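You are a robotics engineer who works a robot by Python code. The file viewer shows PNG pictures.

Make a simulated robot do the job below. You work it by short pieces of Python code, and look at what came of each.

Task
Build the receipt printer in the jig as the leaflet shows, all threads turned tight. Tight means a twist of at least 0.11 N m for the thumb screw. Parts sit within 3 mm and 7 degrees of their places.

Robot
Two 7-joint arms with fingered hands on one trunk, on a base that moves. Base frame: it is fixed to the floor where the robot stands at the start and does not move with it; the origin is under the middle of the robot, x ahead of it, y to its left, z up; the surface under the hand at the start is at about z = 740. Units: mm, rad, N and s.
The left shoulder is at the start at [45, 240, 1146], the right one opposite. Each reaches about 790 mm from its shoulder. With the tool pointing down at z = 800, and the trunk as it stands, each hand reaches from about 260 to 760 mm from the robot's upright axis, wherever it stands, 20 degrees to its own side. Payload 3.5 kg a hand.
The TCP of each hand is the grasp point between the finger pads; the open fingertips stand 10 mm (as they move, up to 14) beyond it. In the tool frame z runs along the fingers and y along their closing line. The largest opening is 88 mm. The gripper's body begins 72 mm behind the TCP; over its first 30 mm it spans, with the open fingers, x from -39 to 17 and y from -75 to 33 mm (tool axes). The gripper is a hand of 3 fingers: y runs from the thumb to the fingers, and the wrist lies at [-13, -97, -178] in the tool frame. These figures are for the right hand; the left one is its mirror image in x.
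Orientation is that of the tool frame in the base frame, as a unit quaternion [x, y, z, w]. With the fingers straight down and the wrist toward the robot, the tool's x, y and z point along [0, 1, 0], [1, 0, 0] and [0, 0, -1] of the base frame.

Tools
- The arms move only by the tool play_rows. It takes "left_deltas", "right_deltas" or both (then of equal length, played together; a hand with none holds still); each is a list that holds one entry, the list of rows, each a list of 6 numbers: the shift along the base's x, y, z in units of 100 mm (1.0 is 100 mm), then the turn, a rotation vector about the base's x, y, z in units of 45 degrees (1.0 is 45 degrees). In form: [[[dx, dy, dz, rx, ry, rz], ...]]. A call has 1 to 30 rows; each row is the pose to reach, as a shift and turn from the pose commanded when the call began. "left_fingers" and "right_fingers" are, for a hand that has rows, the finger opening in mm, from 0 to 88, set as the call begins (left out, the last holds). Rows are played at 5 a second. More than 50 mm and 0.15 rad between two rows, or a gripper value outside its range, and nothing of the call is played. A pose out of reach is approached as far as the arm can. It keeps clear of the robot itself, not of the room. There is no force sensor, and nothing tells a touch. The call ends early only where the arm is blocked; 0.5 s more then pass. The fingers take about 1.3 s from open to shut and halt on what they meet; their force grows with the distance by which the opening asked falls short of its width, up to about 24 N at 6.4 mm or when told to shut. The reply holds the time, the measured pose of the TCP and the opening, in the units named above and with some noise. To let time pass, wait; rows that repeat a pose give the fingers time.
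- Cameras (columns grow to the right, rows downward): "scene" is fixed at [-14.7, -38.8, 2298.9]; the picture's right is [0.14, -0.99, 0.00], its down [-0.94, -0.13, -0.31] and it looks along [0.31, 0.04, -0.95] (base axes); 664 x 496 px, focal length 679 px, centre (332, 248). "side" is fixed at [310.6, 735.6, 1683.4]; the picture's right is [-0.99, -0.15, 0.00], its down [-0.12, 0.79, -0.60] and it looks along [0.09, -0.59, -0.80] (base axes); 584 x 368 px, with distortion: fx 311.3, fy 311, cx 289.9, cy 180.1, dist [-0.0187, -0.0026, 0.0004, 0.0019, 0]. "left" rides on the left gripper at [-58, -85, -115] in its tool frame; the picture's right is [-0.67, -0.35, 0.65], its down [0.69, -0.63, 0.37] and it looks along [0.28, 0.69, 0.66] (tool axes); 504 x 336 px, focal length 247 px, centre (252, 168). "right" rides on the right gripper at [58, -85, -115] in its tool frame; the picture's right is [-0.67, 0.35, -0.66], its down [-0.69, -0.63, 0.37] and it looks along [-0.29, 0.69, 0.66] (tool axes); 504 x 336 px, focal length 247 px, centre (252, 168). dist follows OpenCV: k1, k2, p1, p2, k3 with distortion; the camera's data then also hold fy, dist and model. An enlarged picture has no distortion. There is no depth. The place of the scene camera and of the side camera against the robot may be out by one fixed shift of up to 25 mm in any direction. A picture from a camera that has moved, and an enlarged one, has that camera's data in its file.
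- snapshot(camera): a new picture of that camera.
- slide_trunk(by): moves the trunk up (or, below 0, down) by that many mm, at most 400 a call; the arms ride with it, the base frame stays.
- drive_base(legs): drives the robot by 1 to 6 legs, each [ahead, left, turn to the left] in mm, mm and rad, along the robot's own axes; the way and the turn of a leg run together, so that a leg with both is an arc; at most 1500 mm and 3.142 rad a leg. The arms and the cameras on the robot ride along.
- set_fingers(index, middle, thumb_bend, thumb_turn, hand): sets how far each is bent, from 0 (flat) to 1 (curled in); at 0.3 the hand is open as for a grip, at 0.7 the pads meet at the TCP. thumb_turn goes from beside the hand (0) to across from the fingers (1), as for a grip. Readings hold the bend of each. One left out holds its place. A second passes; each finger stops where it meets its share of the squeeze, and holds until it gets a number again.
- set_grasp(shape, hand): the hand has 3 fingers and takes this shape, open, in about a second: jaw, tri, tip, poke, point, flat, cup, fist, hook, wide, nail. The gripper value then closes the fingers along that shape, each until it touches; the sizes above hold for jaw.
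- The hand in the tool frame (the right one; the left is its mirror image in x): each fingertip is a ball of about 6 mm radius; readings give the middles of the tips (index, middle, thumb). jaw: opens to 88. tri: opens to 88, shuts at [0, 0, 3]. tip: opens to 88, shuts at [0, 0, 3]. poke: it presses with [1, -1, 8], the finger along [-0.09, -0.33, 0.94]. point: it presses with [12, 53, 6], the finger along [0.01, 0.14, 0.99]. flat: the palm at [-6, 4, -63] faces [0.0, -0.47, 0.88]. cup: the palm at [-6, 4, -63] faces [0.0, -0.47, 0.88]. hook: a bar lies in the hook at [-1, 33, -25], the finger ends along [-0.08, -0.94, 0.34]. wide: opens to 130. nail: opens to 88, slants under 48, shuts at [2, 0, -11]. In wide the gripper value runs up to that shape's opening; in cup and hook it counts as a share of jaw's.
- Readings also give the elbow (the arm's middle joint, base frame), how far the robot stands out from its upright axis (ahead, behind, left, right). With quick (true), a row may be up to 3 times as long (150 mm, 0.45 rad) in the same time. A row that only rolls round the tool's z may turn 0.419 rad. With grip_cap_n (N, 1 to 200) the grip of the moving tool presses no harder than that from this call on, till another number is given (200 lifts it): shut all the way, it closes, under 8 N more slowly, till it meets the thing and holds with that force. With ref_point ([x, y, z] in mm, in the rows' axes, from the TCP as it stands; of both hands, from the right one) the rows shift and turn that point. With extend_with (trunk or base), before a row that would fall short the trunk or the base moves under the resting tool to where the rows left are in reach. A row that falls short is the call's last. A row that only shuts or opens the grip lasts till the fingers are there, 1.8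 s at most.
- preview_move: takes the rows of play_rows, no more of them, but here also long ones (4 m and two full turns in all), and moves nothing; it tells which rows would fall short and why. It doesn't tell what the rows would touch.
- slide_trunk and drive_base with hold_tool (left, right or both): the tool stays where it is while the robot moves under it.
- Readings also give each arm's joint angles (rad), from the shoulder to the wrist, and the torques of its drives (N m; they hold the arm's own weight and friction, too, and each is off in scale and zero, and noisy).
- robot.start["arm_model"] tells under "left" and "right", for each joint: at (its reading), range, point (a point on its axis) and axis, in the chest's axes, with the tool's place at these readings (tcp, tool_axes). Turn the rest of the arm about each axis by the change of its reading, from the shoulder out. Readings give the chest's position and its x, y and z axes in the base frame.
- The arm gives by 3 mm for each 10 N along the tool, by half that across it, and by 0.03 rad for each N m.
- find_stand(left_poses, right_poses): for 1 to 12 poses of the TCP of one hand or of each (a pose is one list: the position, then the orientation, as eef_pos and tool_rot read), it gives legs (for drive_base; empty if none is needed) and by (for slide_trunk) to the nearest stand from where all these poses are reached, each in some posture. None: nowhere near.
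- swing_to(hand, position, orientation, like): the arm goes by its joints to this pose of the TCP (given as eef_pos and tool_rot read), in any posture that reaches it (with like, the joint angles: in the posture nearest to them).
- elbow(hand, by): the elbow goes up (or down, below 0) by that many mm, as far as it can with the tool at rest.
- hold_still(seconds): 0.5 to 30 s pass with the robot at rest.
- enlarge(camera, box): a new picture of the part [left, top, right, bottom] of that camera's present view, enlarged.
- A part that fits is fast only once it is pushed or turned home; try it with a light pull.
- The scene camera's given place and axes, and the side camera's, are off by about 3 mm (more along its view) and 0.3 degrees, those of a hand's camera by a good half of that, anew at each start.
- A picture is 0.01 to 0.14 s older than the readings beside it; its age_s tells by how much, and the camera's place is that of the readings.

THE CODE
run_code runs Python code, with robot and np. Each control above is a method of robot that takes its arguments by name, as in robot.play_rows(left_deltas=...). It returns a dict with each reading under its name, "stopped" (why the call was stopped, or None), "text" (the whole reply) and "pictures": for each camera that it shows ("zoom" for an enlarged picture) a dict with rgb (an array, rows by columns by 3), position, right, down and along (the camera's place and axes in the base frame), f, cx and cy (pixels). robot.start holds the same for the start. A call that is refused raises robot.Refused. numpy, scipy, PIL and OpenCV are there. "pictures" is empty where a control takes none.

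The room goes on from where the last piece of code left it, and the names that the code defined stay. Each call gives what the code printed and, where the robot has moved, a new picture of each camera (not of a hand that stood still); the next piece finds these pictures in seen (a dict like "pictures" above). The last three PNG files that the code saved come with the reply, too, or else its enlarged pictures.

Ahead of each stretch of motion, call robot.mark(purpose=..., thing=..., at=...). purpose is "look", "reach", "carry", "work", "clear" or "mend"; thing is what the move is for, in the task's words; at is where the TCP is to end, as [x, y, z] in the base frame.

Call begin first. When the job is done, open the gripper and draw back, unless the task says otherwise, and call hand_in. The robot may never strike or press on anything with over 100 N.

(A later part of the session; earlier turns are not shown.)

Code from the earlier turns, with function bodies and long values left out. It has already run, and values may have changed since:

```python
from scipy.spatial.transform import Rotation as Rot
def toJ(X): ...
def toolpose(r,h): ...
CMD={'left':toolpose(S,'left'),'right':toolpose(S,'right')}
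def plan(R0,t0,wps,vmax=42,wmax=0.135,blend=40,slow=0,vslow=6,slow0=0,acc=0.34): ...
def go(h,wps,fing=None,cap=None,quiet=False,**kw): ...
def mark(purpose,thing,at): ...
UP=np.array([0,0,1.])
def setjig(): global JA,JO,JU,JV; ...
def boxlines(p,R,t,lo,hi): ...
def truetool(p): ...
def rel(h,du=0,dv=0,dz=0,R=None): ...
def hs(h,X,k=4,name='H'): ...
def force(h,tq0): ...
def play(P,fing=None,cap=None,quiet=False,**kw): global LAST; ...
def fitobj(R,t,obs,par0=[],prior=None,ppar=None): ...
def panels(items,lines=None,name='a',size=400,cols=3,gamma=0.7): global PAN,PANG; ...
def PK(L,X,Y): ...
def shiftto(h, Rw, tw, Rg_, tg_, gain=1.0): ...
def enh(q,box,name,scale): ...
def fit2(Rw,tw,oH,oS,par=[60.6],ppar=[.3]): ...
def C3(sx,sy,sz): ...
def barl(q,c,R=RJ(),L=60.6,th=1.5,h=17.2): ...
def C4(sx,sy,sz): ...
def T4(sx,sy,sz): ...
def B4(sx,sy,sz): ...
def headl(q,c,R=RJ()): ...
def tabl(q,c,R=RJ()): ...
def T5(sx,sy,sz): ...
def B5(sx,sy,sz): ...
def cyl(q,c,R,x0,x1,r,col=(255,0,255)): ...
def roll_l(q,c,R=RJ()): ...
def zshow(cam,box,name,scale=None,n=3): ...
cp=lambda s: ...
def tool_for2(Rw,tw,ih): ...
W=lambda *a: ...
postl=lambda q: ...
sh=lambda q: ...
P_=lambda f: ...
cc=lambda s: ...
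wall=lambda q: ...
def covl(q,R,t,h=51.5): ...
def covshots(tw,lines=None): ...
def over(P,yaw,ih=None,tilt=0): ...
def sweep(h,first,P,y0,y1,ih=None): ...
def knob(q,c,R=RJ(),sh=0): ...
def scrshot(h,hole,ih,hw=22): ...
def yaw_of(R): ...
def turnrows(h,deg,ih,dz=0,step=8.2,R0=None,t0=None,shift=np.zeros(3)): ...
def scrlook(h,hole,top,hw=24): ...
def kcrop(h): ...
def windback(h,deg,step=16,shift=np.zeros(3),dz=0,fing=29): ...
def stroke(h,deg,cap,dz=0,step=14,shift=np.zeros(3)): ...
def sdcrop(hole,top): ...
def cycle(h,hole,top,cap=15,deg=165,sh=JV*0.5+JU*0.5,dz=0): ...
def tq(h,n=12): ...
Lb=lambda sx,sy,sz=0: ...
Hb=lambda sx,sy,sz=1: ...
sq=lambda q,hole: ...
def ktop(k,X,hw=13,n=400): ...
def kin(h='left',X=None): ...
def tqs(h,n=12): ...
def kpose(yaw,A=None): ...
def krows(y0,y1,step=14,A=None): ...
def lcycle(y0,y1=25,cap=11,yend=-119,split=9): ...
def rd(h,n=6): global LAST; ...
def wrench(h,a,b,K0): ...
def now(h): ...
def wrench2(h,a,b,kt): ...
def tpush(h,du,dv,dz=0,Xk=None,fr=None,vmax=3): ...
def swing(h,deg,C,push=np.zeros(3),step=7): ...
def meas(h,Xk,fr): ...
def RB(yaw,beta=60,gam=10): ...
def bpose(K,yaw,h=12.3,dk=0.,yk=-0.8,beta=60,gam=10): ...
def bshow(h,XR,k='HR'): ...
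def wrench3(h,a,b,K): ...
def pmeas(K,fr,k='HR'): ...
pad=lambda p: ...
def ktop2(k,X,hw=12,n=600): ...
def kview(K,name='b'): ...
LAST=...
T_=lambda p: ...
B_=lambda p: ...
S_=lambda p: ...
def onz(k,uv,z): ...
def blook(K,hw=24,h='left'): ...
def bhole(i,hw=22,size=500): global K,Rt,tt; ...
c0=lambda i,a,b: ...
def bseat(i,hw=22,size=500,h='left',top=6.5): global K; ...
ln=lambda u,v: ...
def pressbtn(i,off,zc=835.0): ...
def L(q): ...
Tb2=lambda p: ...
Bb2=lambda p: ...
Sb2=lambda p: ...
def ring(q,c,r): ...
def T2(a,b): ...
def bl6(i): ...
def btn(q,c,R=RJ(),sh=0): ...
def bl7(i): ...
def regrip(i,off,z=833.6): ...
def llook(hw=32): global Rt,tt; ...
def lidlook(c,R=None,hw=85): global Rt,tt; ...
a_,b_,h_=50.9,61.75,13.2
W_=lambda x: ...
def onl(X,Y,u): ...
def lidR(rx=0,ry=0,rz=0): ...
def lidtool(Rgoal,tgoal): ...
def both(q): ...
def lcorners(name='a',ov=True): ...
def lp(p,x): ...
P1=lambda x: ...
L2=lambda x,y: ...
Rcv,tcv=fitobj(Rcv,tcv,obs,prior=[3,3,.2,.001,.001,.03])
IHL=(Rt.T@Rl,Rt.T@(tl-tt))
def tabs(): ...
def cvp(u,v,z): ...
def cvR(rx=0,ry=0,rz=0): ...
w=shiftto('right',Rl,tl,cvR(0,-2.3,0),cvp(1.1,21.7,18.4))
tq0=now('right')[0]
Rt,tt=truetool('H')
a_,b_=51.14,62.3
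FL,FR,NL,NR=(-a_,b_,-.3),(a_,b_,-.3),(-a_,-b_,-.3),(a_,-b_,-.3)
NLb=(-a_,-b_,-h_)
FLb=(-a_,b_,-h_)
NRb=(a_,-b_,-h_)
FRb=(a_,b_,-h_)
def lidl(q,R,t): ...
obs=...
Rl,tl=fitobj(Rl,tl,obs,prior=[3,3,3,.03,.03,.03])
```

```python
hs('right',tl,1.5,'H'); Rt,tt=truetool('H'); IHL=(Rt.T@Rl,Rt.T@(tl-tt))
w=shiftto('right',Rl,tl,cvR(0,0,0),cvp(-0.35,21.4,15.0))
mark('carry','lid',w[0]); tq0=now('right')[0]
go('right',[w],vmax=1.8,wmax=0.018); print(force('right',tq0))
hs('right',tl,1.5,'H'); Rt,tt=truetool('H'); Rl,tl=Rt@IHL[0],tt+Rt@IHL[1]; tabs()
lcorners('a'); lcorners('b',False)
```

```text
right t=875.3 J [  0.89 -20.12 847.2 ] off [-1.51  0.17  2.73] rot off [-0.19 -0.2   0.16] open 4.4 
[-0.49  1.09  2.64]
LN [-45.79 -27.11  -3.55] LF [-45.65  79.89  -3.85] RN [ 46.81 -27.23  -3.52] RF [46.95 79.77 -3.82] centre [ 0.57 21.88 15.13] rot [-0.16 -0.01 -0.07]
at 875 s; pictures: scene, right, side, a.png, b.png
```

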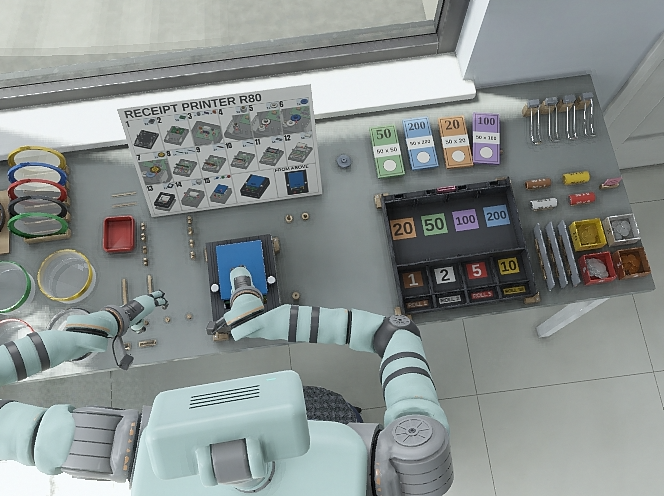

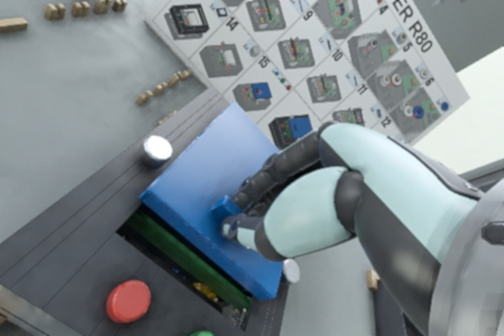

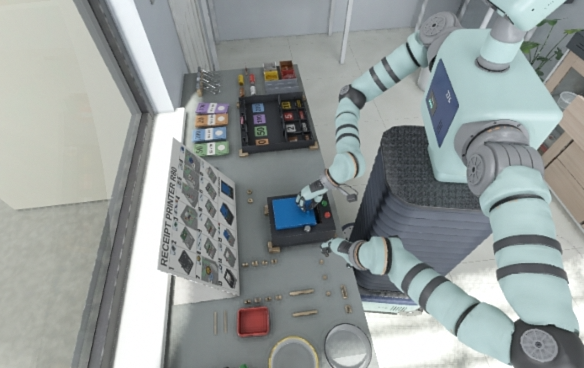

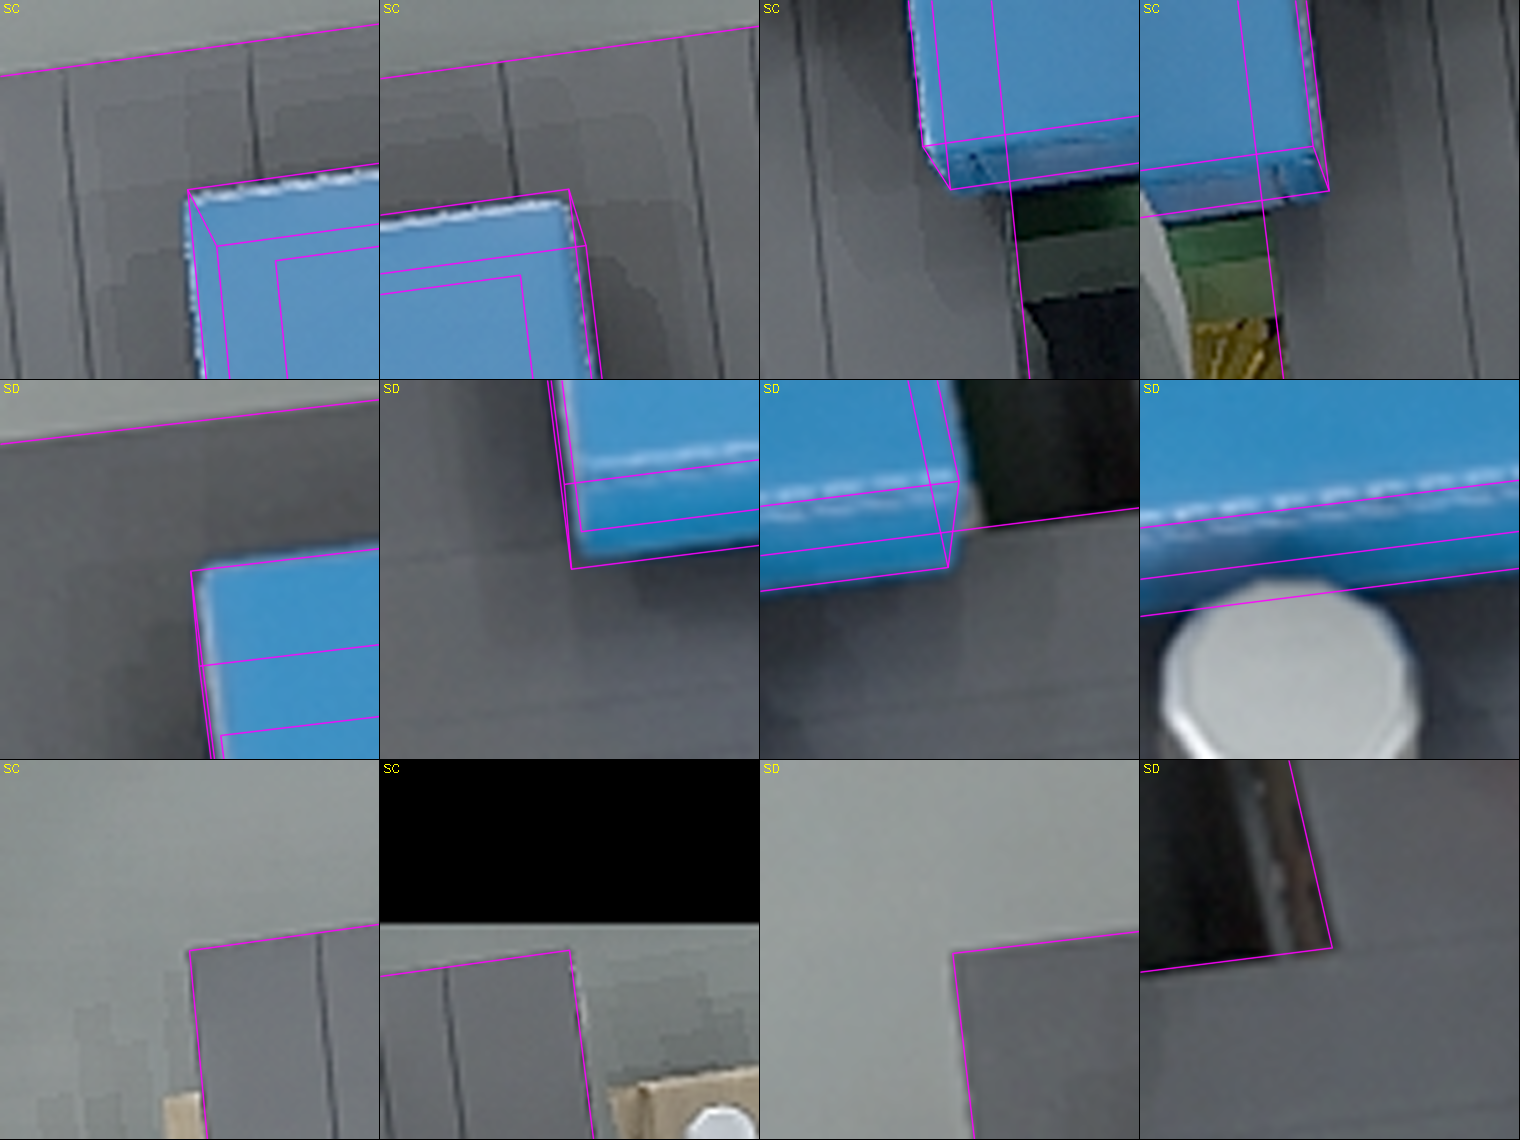

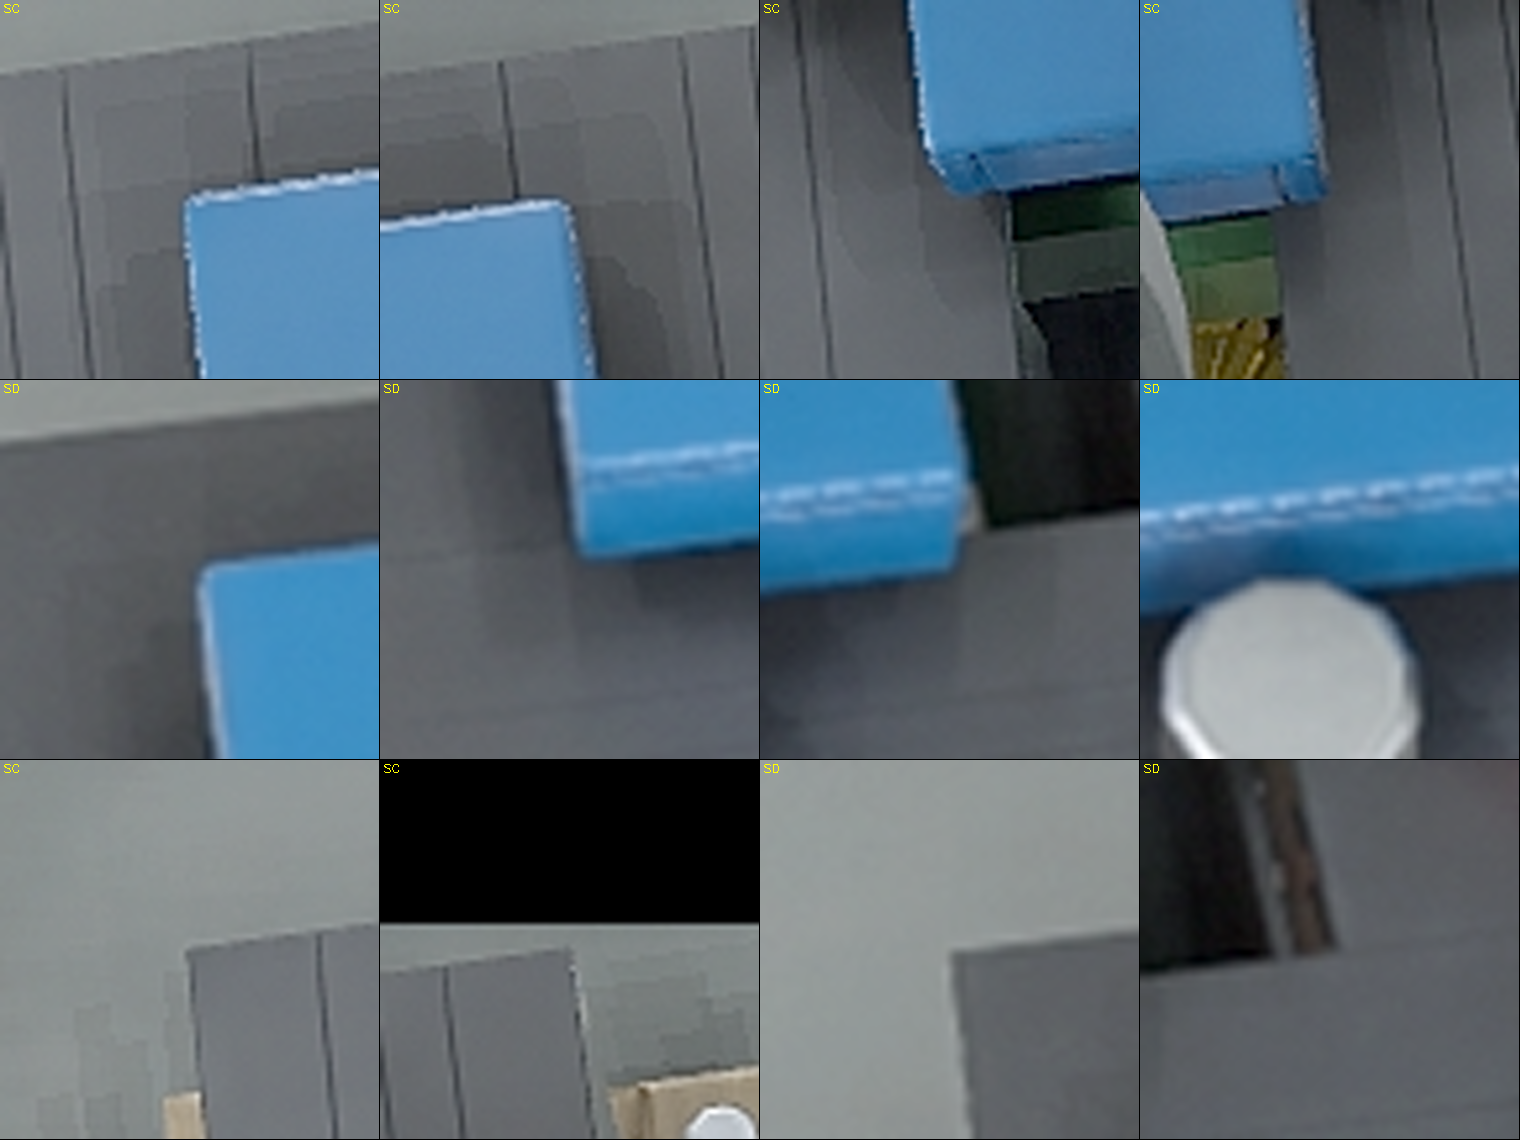

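```python
obs=[PK([FL,FR],300,177),PK([FL,FR],470,211),PK([FL,NL],192,290),PK([FL,NL],913,50),PK(NLb,950,199),PK(NRb,1327,200),PK([FR,NR],586,320),PK([FRb,NRb],1313,50),
     PK([FR,NR],300,552),PK([FL,FR],207,680),PK([FL,FR],561,420),PK(FLb,578,560),PK(NLb,954,571),PK([NL,NR],955,420),PK([FLb,NLb],1450,578)]
Rl,tl=fitobj(Rl,tl,obs,prior=[3,3,3,.03,.03,.03]); tabs()
```

```text
res/sigma [ 0.1  1.   0.9  0.1 -0.  -0.7  0.7 -0.  -0.6 -0.5 -0.7 -1.7 -1.1 -0.4  0.4 -0.1 -0.5  0.6 -0.2] par []
J [  0.64  21.25 837.91] rot [0.52 0.34 0.01]
LN [-45.91 -27.5   -3.74] LF [-45.76  79.5   -2.76] RN [ 46.69 -27.62  -4.29] RF [46.84 79.37 -3.32] centre [ 0.57 21.26 15.23] rot [ 0.52  0.34 -0.08]
at 875 s; pictures: none, as the robot has not moved
```

```python
w1=rel('right',-0.3,3.2,0.3); w2=rel('right',-0.3,3.3,-2.2)
mark('carry','lid',w2[0])
go('right',[(w1[0],w1[1],0.8),w2],vmax=1.8); print(force('right',tq0),LAST['right_fingertips'])
Rl,tl=cvR(),cvp(0,24.1,13.2)
lcorners('a'); lcorners('b',False)
```

```text
right t=876.5 J [  0.09 -18.94 845.7 ] off [-2.01 -1.96  3.43] rot off [-0.17 -0.05  0.33] open 4.4 
[ 0.2  -2.65  5.73] [[5.2, 8.0, 2.6], [-9.2, 8.2, 3.7], [0.6, -6.7, 2.0]]
at 877 s; pictures: scene, side, a.png, b.png
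```

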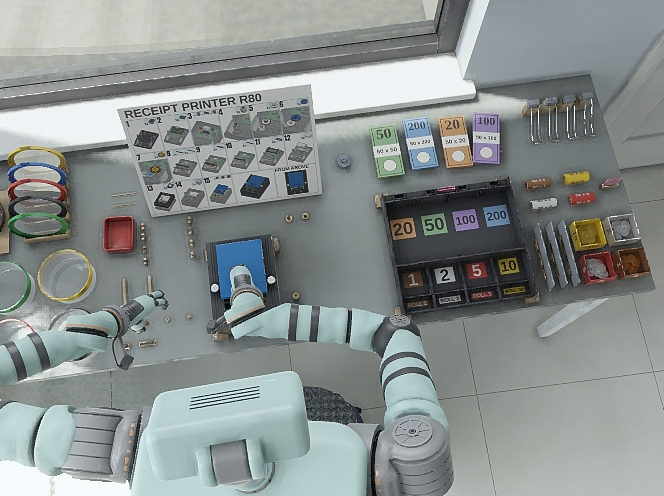

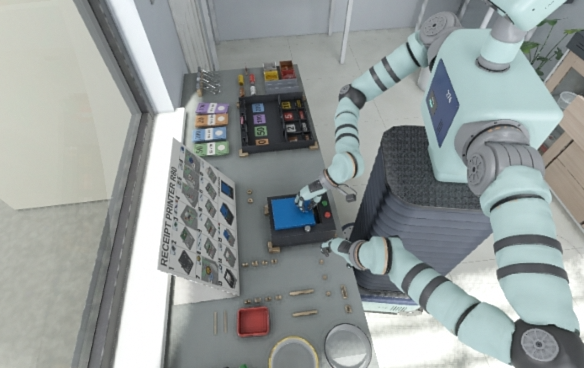

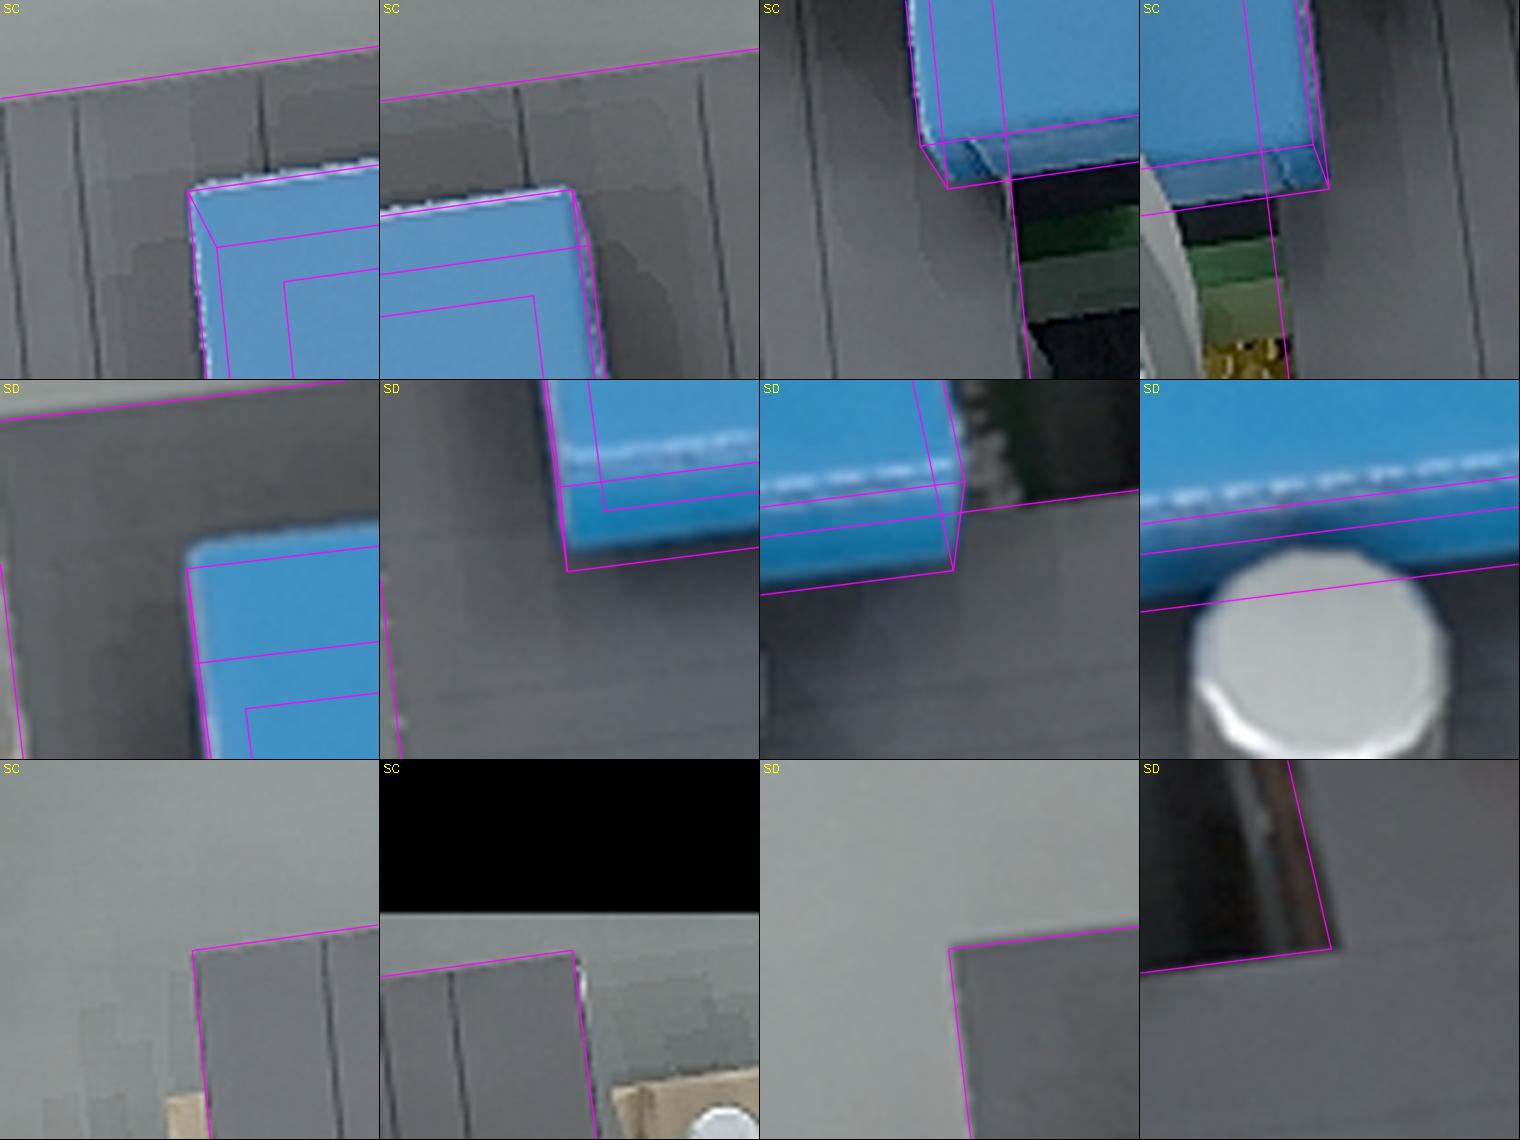

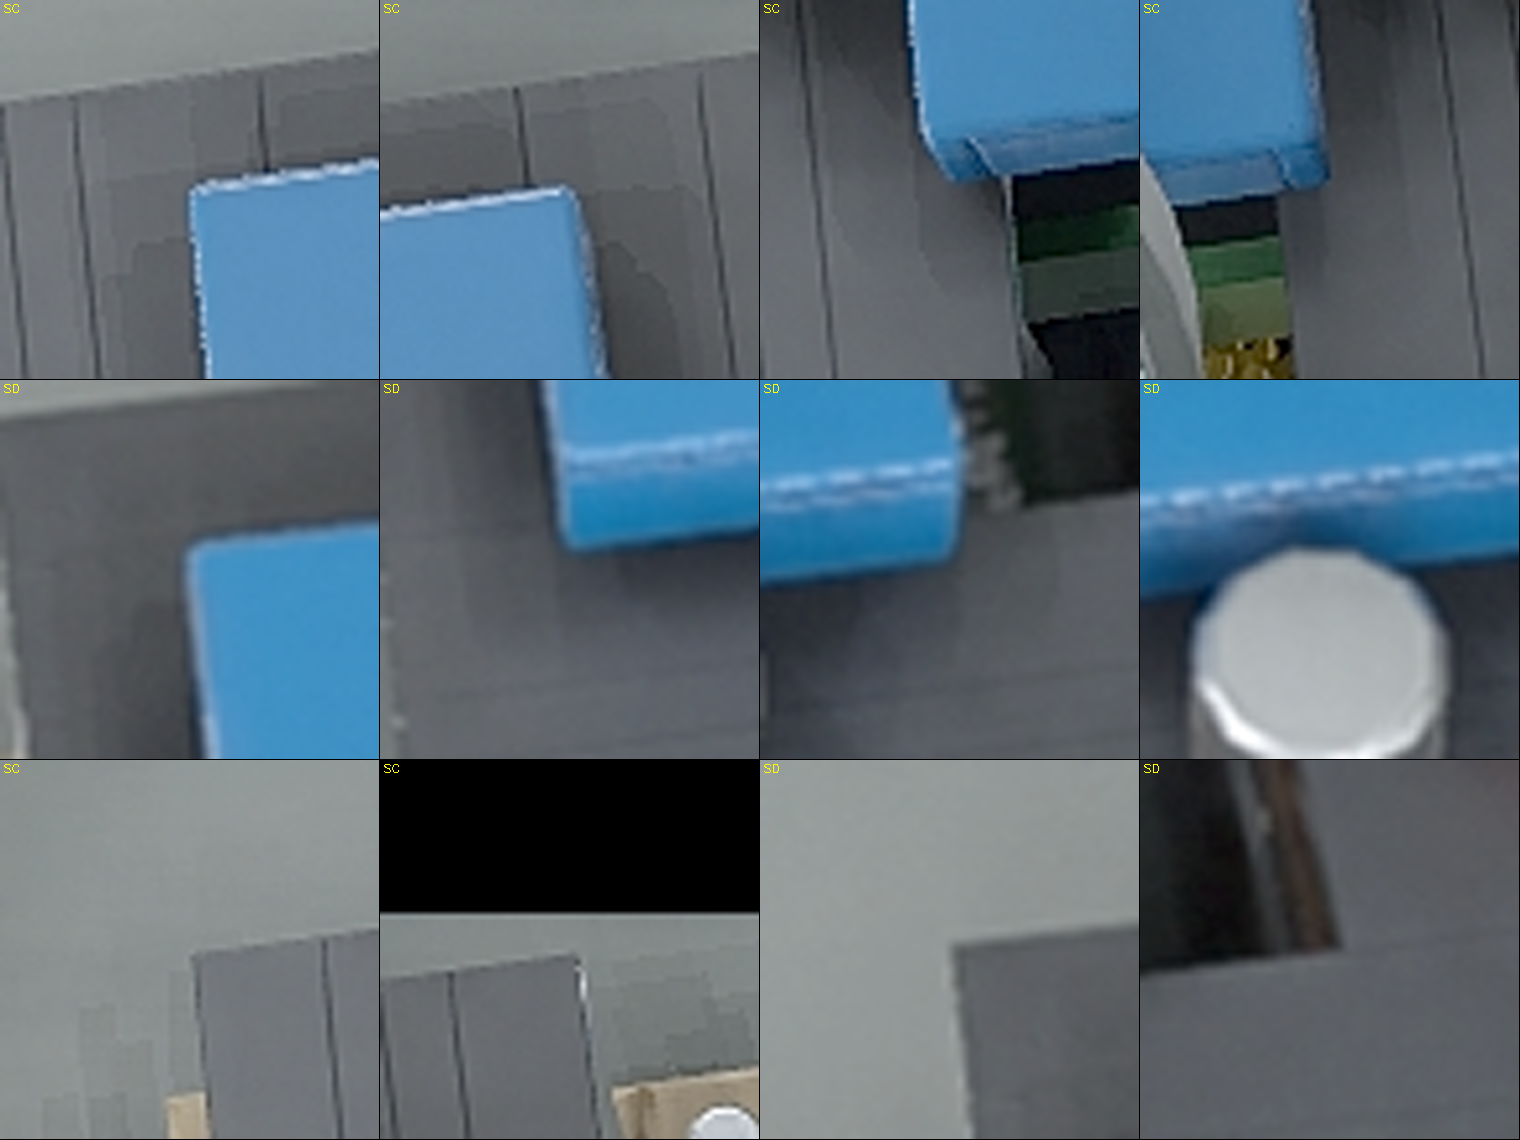

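```python
obs=[PK([FL,FR],300,167),PK([FL,FR],470,197),PK([FL,NL],196,290),PK([FL,NL],912,50),PK(NLb,948,184),PK(NRb,1329,185),PK([FRb,NRb],600,320),PK([FRb,NRb],1313,50),
     PK([FR,NR],300,529),PK([FL,FR],198,680),PK([FL,FR],546,420),PK(FLb,565,553),PK(NLb,951,560),PK([NL,NR],953,420),PK([FLb,NLb],1480,557)]
Rl,tl=fitobj(Rl,tl,obs,prior=[3,3,3,.03,.03,.03])
obs=[PK((-75,100,0),193,955),PK((75,100,0),579,955),PK((75,100,0),951,944),PK((-46.6,-61.8,0),1341,948),PK([(-46.6,-61.8,0),(-46.6,83.1,0)],1016,250),PK([(46.6,-61.8,0),(46.6,83.1,0)],1286,290),PK([(-46.6,-61.8,0),(-46.6,83.1,0)],1080,499)]
Rcv,tcv=fitobj(Rcv,tcv,obs,prior=[3,3,.2,.001,.001,.03]); tabs()
```

```text
res/sigma [ 0.4  1.   0.8 -0.5 -0.1 -0.4  0.2 -0.6  0.5  0.2 -1.  -1.4 -1.5 -0.6  0.2  0.1  0.1 -0.  -0.2] par []
J [  0.31  24.05 837.68] rot [ 0.36 -0.35 -0.02]
res/sigma [ 0.6  0.2 -1.   0.2  1.   0.4 -1.3 -0.5 -0.9  1.8 -1.1] par []
J [  0.27  -0.49 822.65] rot [ 0.01 -0.01  0.07]
LN [-46.18 -24.28  -4.34] LF [-46.03  82.72  -3.7 ] RN [ 46.42 -24.41  -3.8 ] RF [46.56 82.59 -3.16] centre [ 0.07 24.55 15.02] rot [ 0.34 -0.34 -0.08]
at 877 s; pictures: none, as the robot has not moved
```

```python
w=rel('right',0,-0.6,-6.5)
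mark('work','lid',[w[0][0],w[0][1],843])
go('right',[w],vmax=1.8); print(force('right',tq0),LAST['right_fingertips'])
Rl,tl=cvR(),cvp(0,24.3,13.2)
lcorners('a'); lcorners('b',False)
```

```text
right t=878.2 J [ -0.37 -19.43 845.3 ] off [-2.46 -1.84  9.53] rot off [-0.17 -0.05  0.33] open 4.8 
[ 1.9  -1.98 23.15] [[5.2, 8.0, 2.6], [-9.2, 8.2, 3.7], [-0.3, -7.1, 1.0]]
at 878 s; pictures: scene, side, a.png, b.png
```

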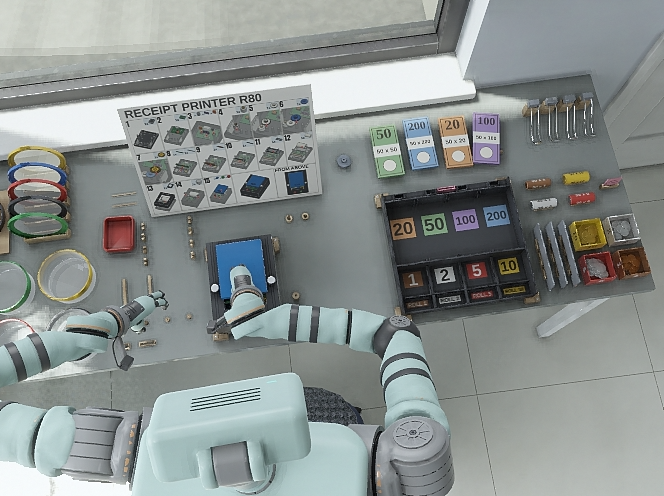

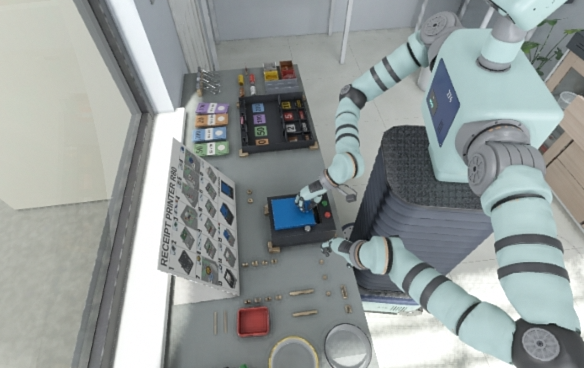

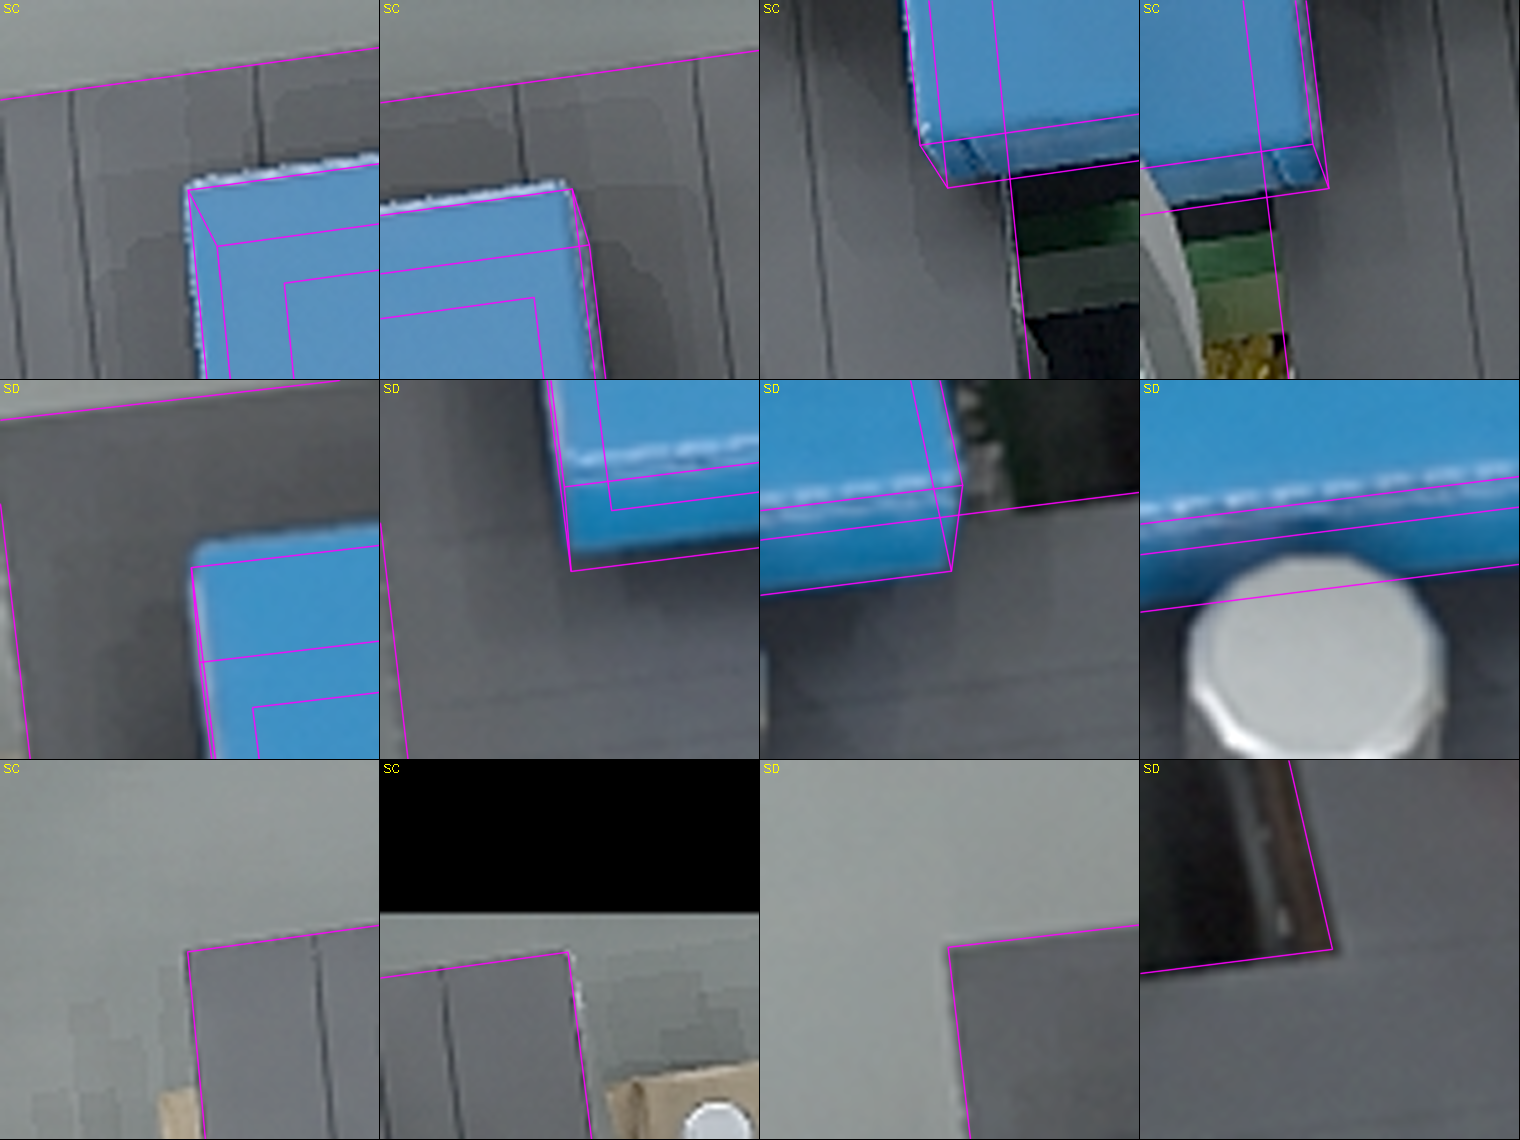

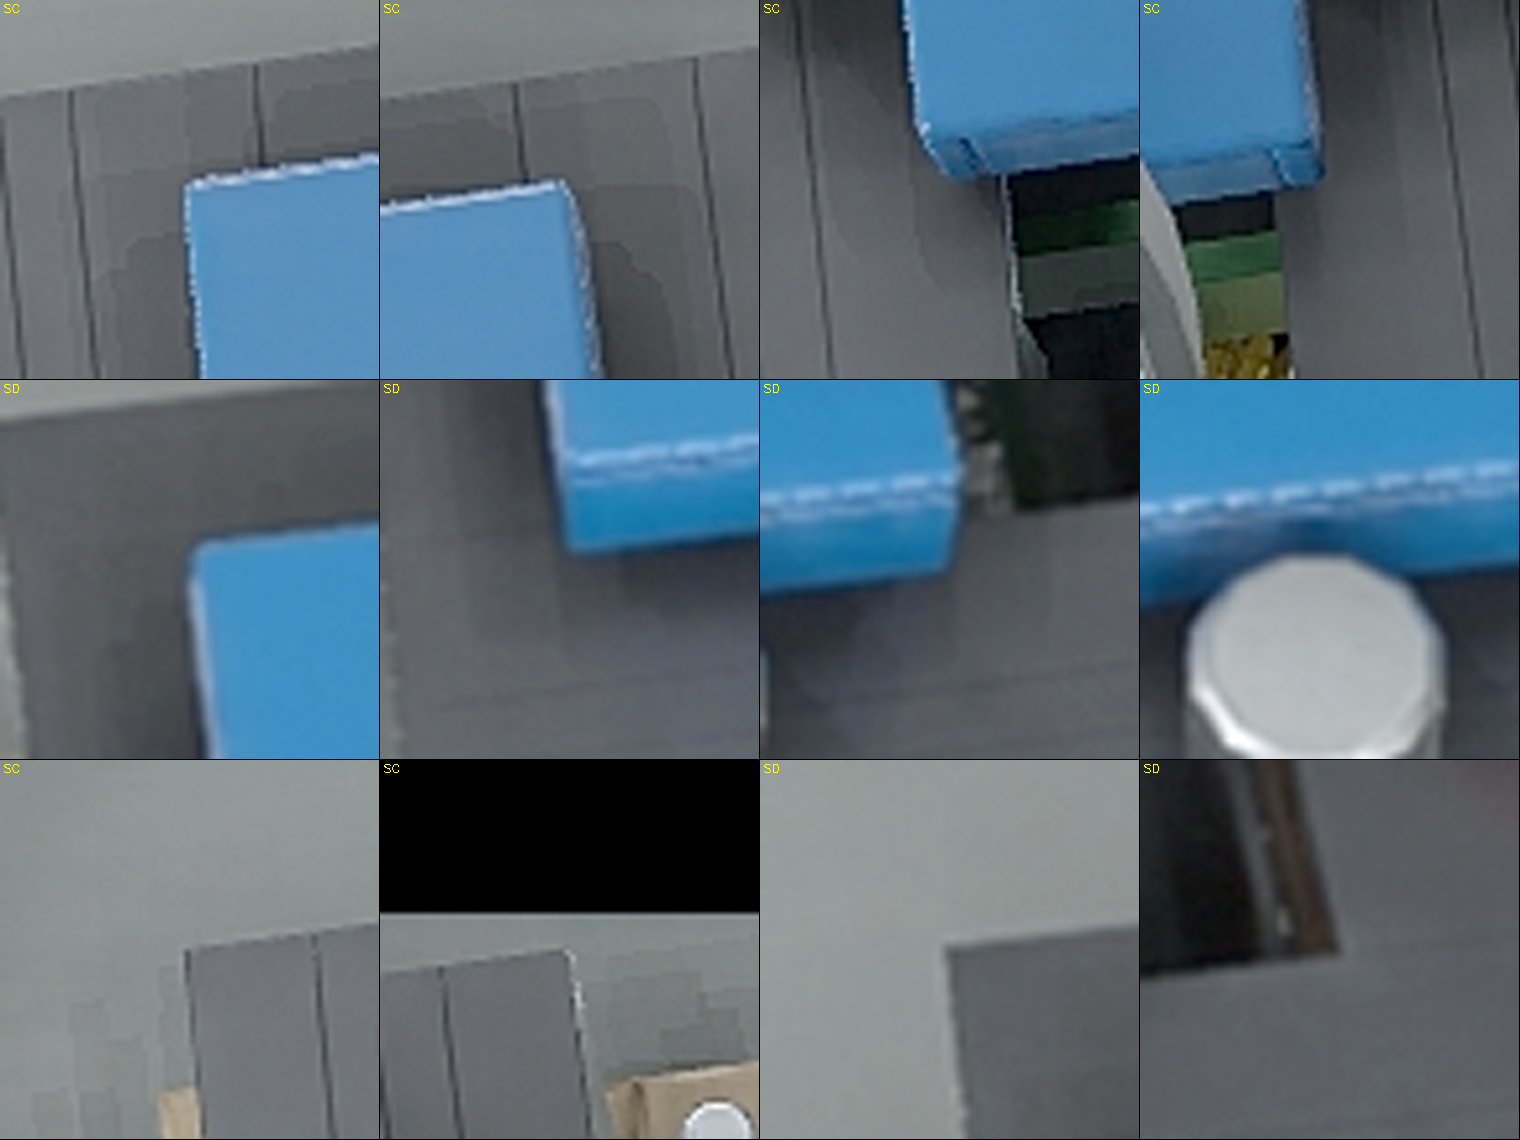

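```python
obs=[PK([FL,FR],300,163),PK([FL,FR],470,192),PK([FL,NL],191,290),PK([FL,NL],906,50),PK(NLb,944,181),PK(NRb,1325,182),PK([FRb,NRb],595,320),PK([FRb,NRb],1308,50),
     PK([FR,NR],300,530),PK([FL,FR],201,680),PK([FL,FR],548,420),PK(FLb,567,556),PK(NLb,949,570),PK([NL,NR],951,420),PK([FLb,NLb],1480,566)]
Rl,tl=fitobj(Rl,tl,obs,prior=[3,3,3,.03,.03,.03])
obs=[PK((-75,100,0),186,950),PK((75,100,0),569,950),PK((75,100,0),945,946),PK((-46.6,-61.8,0),1339,953),PK([(-46.6,-61.8,0),(-46.6,83.1,0)],1013,250),PK([(46.6,-61.8,0),(46.6,83.1,0)],1283,290),PK([(-46.6,-61.8,0),(-46.6,83.1,0)],1080,504)]
Rcv,tcv=fitobj(Rcv,tcv,obs,prior=[3,3,.2,.001,.001,.03]); tabs()
W_=lambda x: tl+Rl@np.array(x,float)
hs('left',W_(FLb),6,'HL1'); hs('left',W_(NLb),6,'HL2'); hs('right',W_(NLb),5,'HR1'); hs('right',W_(NRb),5,'HR2')
panels([('HL1',W_(FLb),20),('HL2',W_(NLb),20),('HR1',W_(NLb),20),('HR2',W_(NRb),20)],size=700,cols=2,name='b',gamma=0.5)
```

```text
res/sigma [ 0.3  0.9  0.5 -0.2 -0.2  0.2 -0.2 -0.3  0.3  0.1 -0.9 -1.4 -1.8 -0.5  0.3 -0.4 -0.4  1.   0.2] par []
J [  0.06  23.88 837.7 ] rot [ 0.71 -0.53 -0.03]
res/sigma [ 0.2  0.5 -0.6  0.6  0.9  0.3 -1.9 -0.8 -0.8  1.9 -1. ] par []
J [  0.2   -0.52 822.62] rot [ 0.04 -0.02  0.05]
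LN [-46.3  -24.3   -4.72] LF [-46.16  82.69  -3.47] RN [ 46.3  -24.43  -3.89] RF [46.44 82.56 -2.64] centre [-0.11 24.41 15.06] rot [ 0.67 -0.51 -0.08]
at 878 s; pictures: b.png
```

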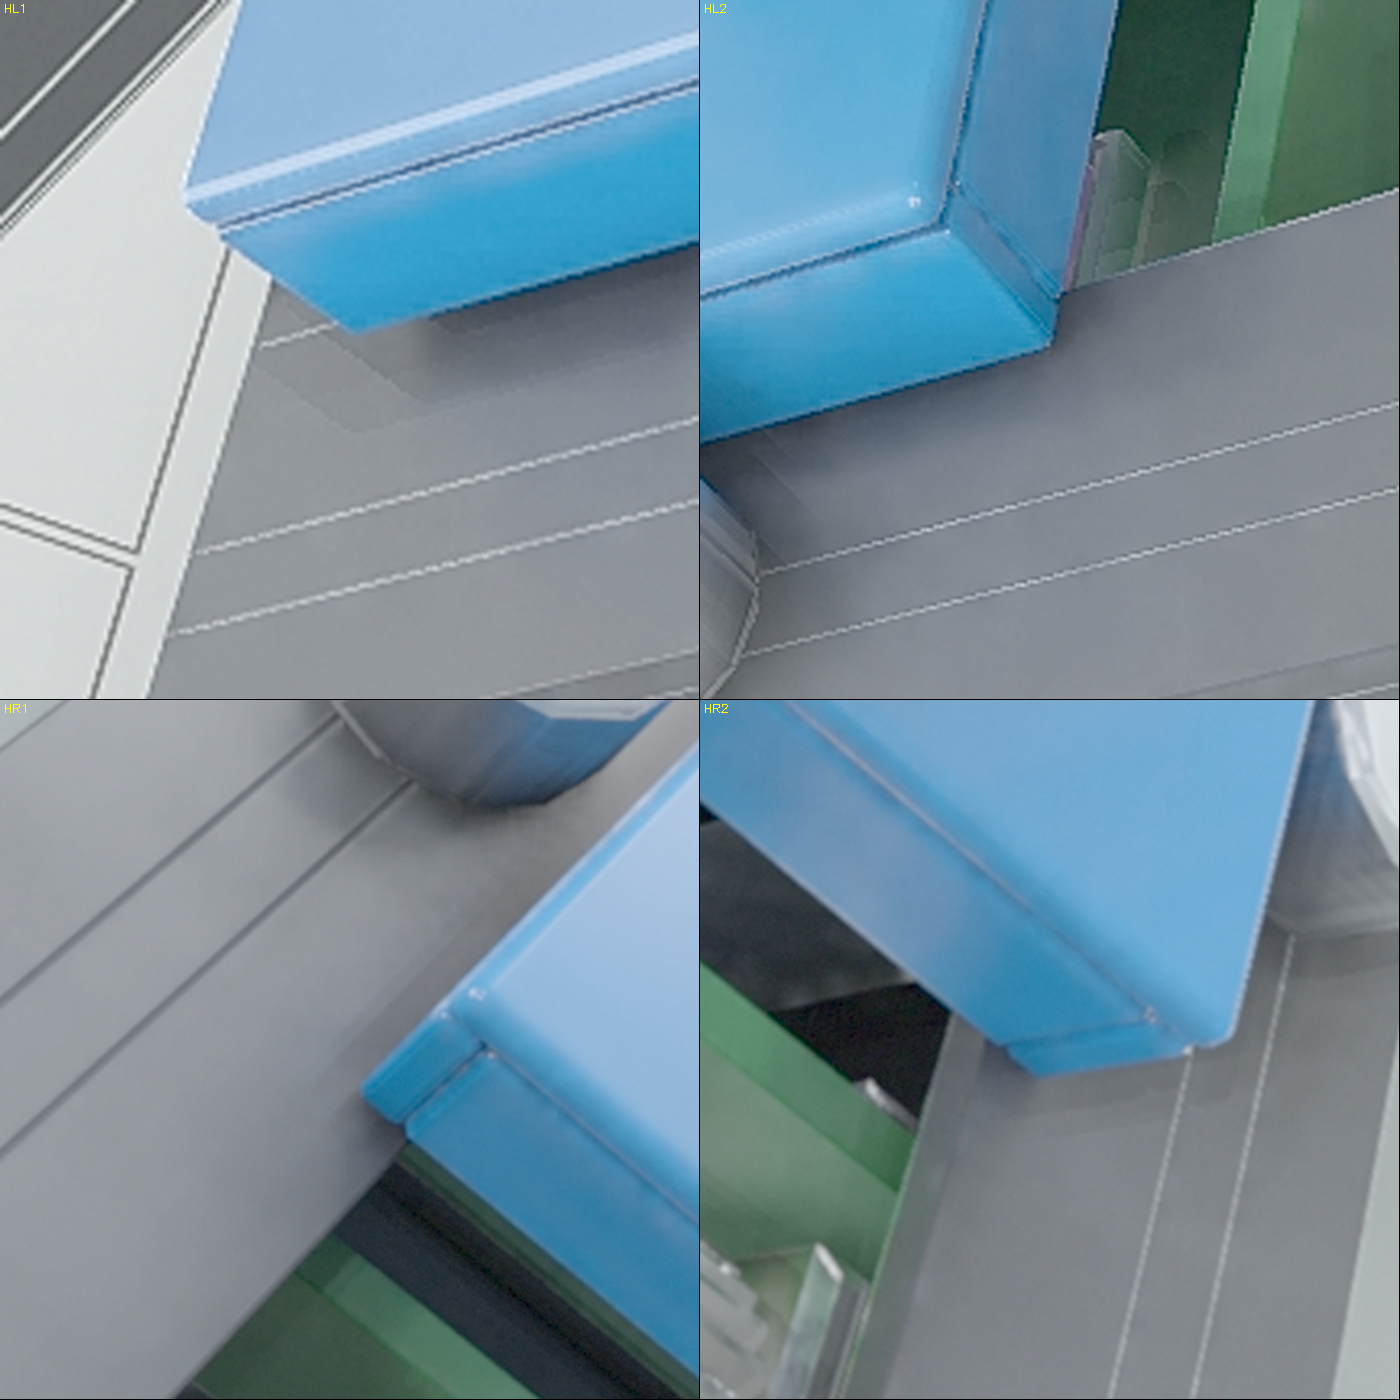

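```python
Rp=CMD['right'][0]; c=CMD['right'][1].copy(); print(toJ(c))
P=cvp(0,24.3,0)+JU*1.5+JV*0.5; P[2]=854
mark('work','lid',[P[0],P[1],845])
c1=c.copy(); c1[2]=843.5
go('right',[(c1,Rp)],vmax=5,quiet=True)
c2=c1.copy(); c2[2]=868
ps=[(c1+UP*0.8,Rp)]+plan(Rp,c1+UP*0.8,[(c2+JV*1,Rp,6),(c2+JV*22,Rp)],vmax=12)
play({'right':ps},{'right':22},cap=200)
play({'right':plan(*CMD['right'],[(P+UP*11,Rp,8),(P,Rp)],vmax=8)},{'right':0},cap=200); tq0=now('right')[0]
F=np.array(LAST['right_fingertips']); R_,t_=toolpose(LAST,'right'); print([(Rcv.T@(t_+R_@f-tcv)).round(1) for f in F])
Rl,tl=cvR(),cvp(0,24.3,13.2)
lcorners('a')
```

```text
[  2.1  -17.59 835.77]
right t=882.1 J [ -1.03   4.25 870.8 ] off [-3.13 -0.17  2.8 ] rot off [-0.35 -0.18  0.17] open 20.9 
right t=884.0 J [ -1.39  23.34 855.7 ] off [-3.06 -0.93  1.7 ] rot off [-0.35 -0.18  0.17] open 0.0 
[array([-7. , 23.7, 31.5]), array([ 9.8, 27.4, 28.8]), array([ 0. , 26.9, 31.7])]
at 885 s; pictures: scene, right, side, a.png
```

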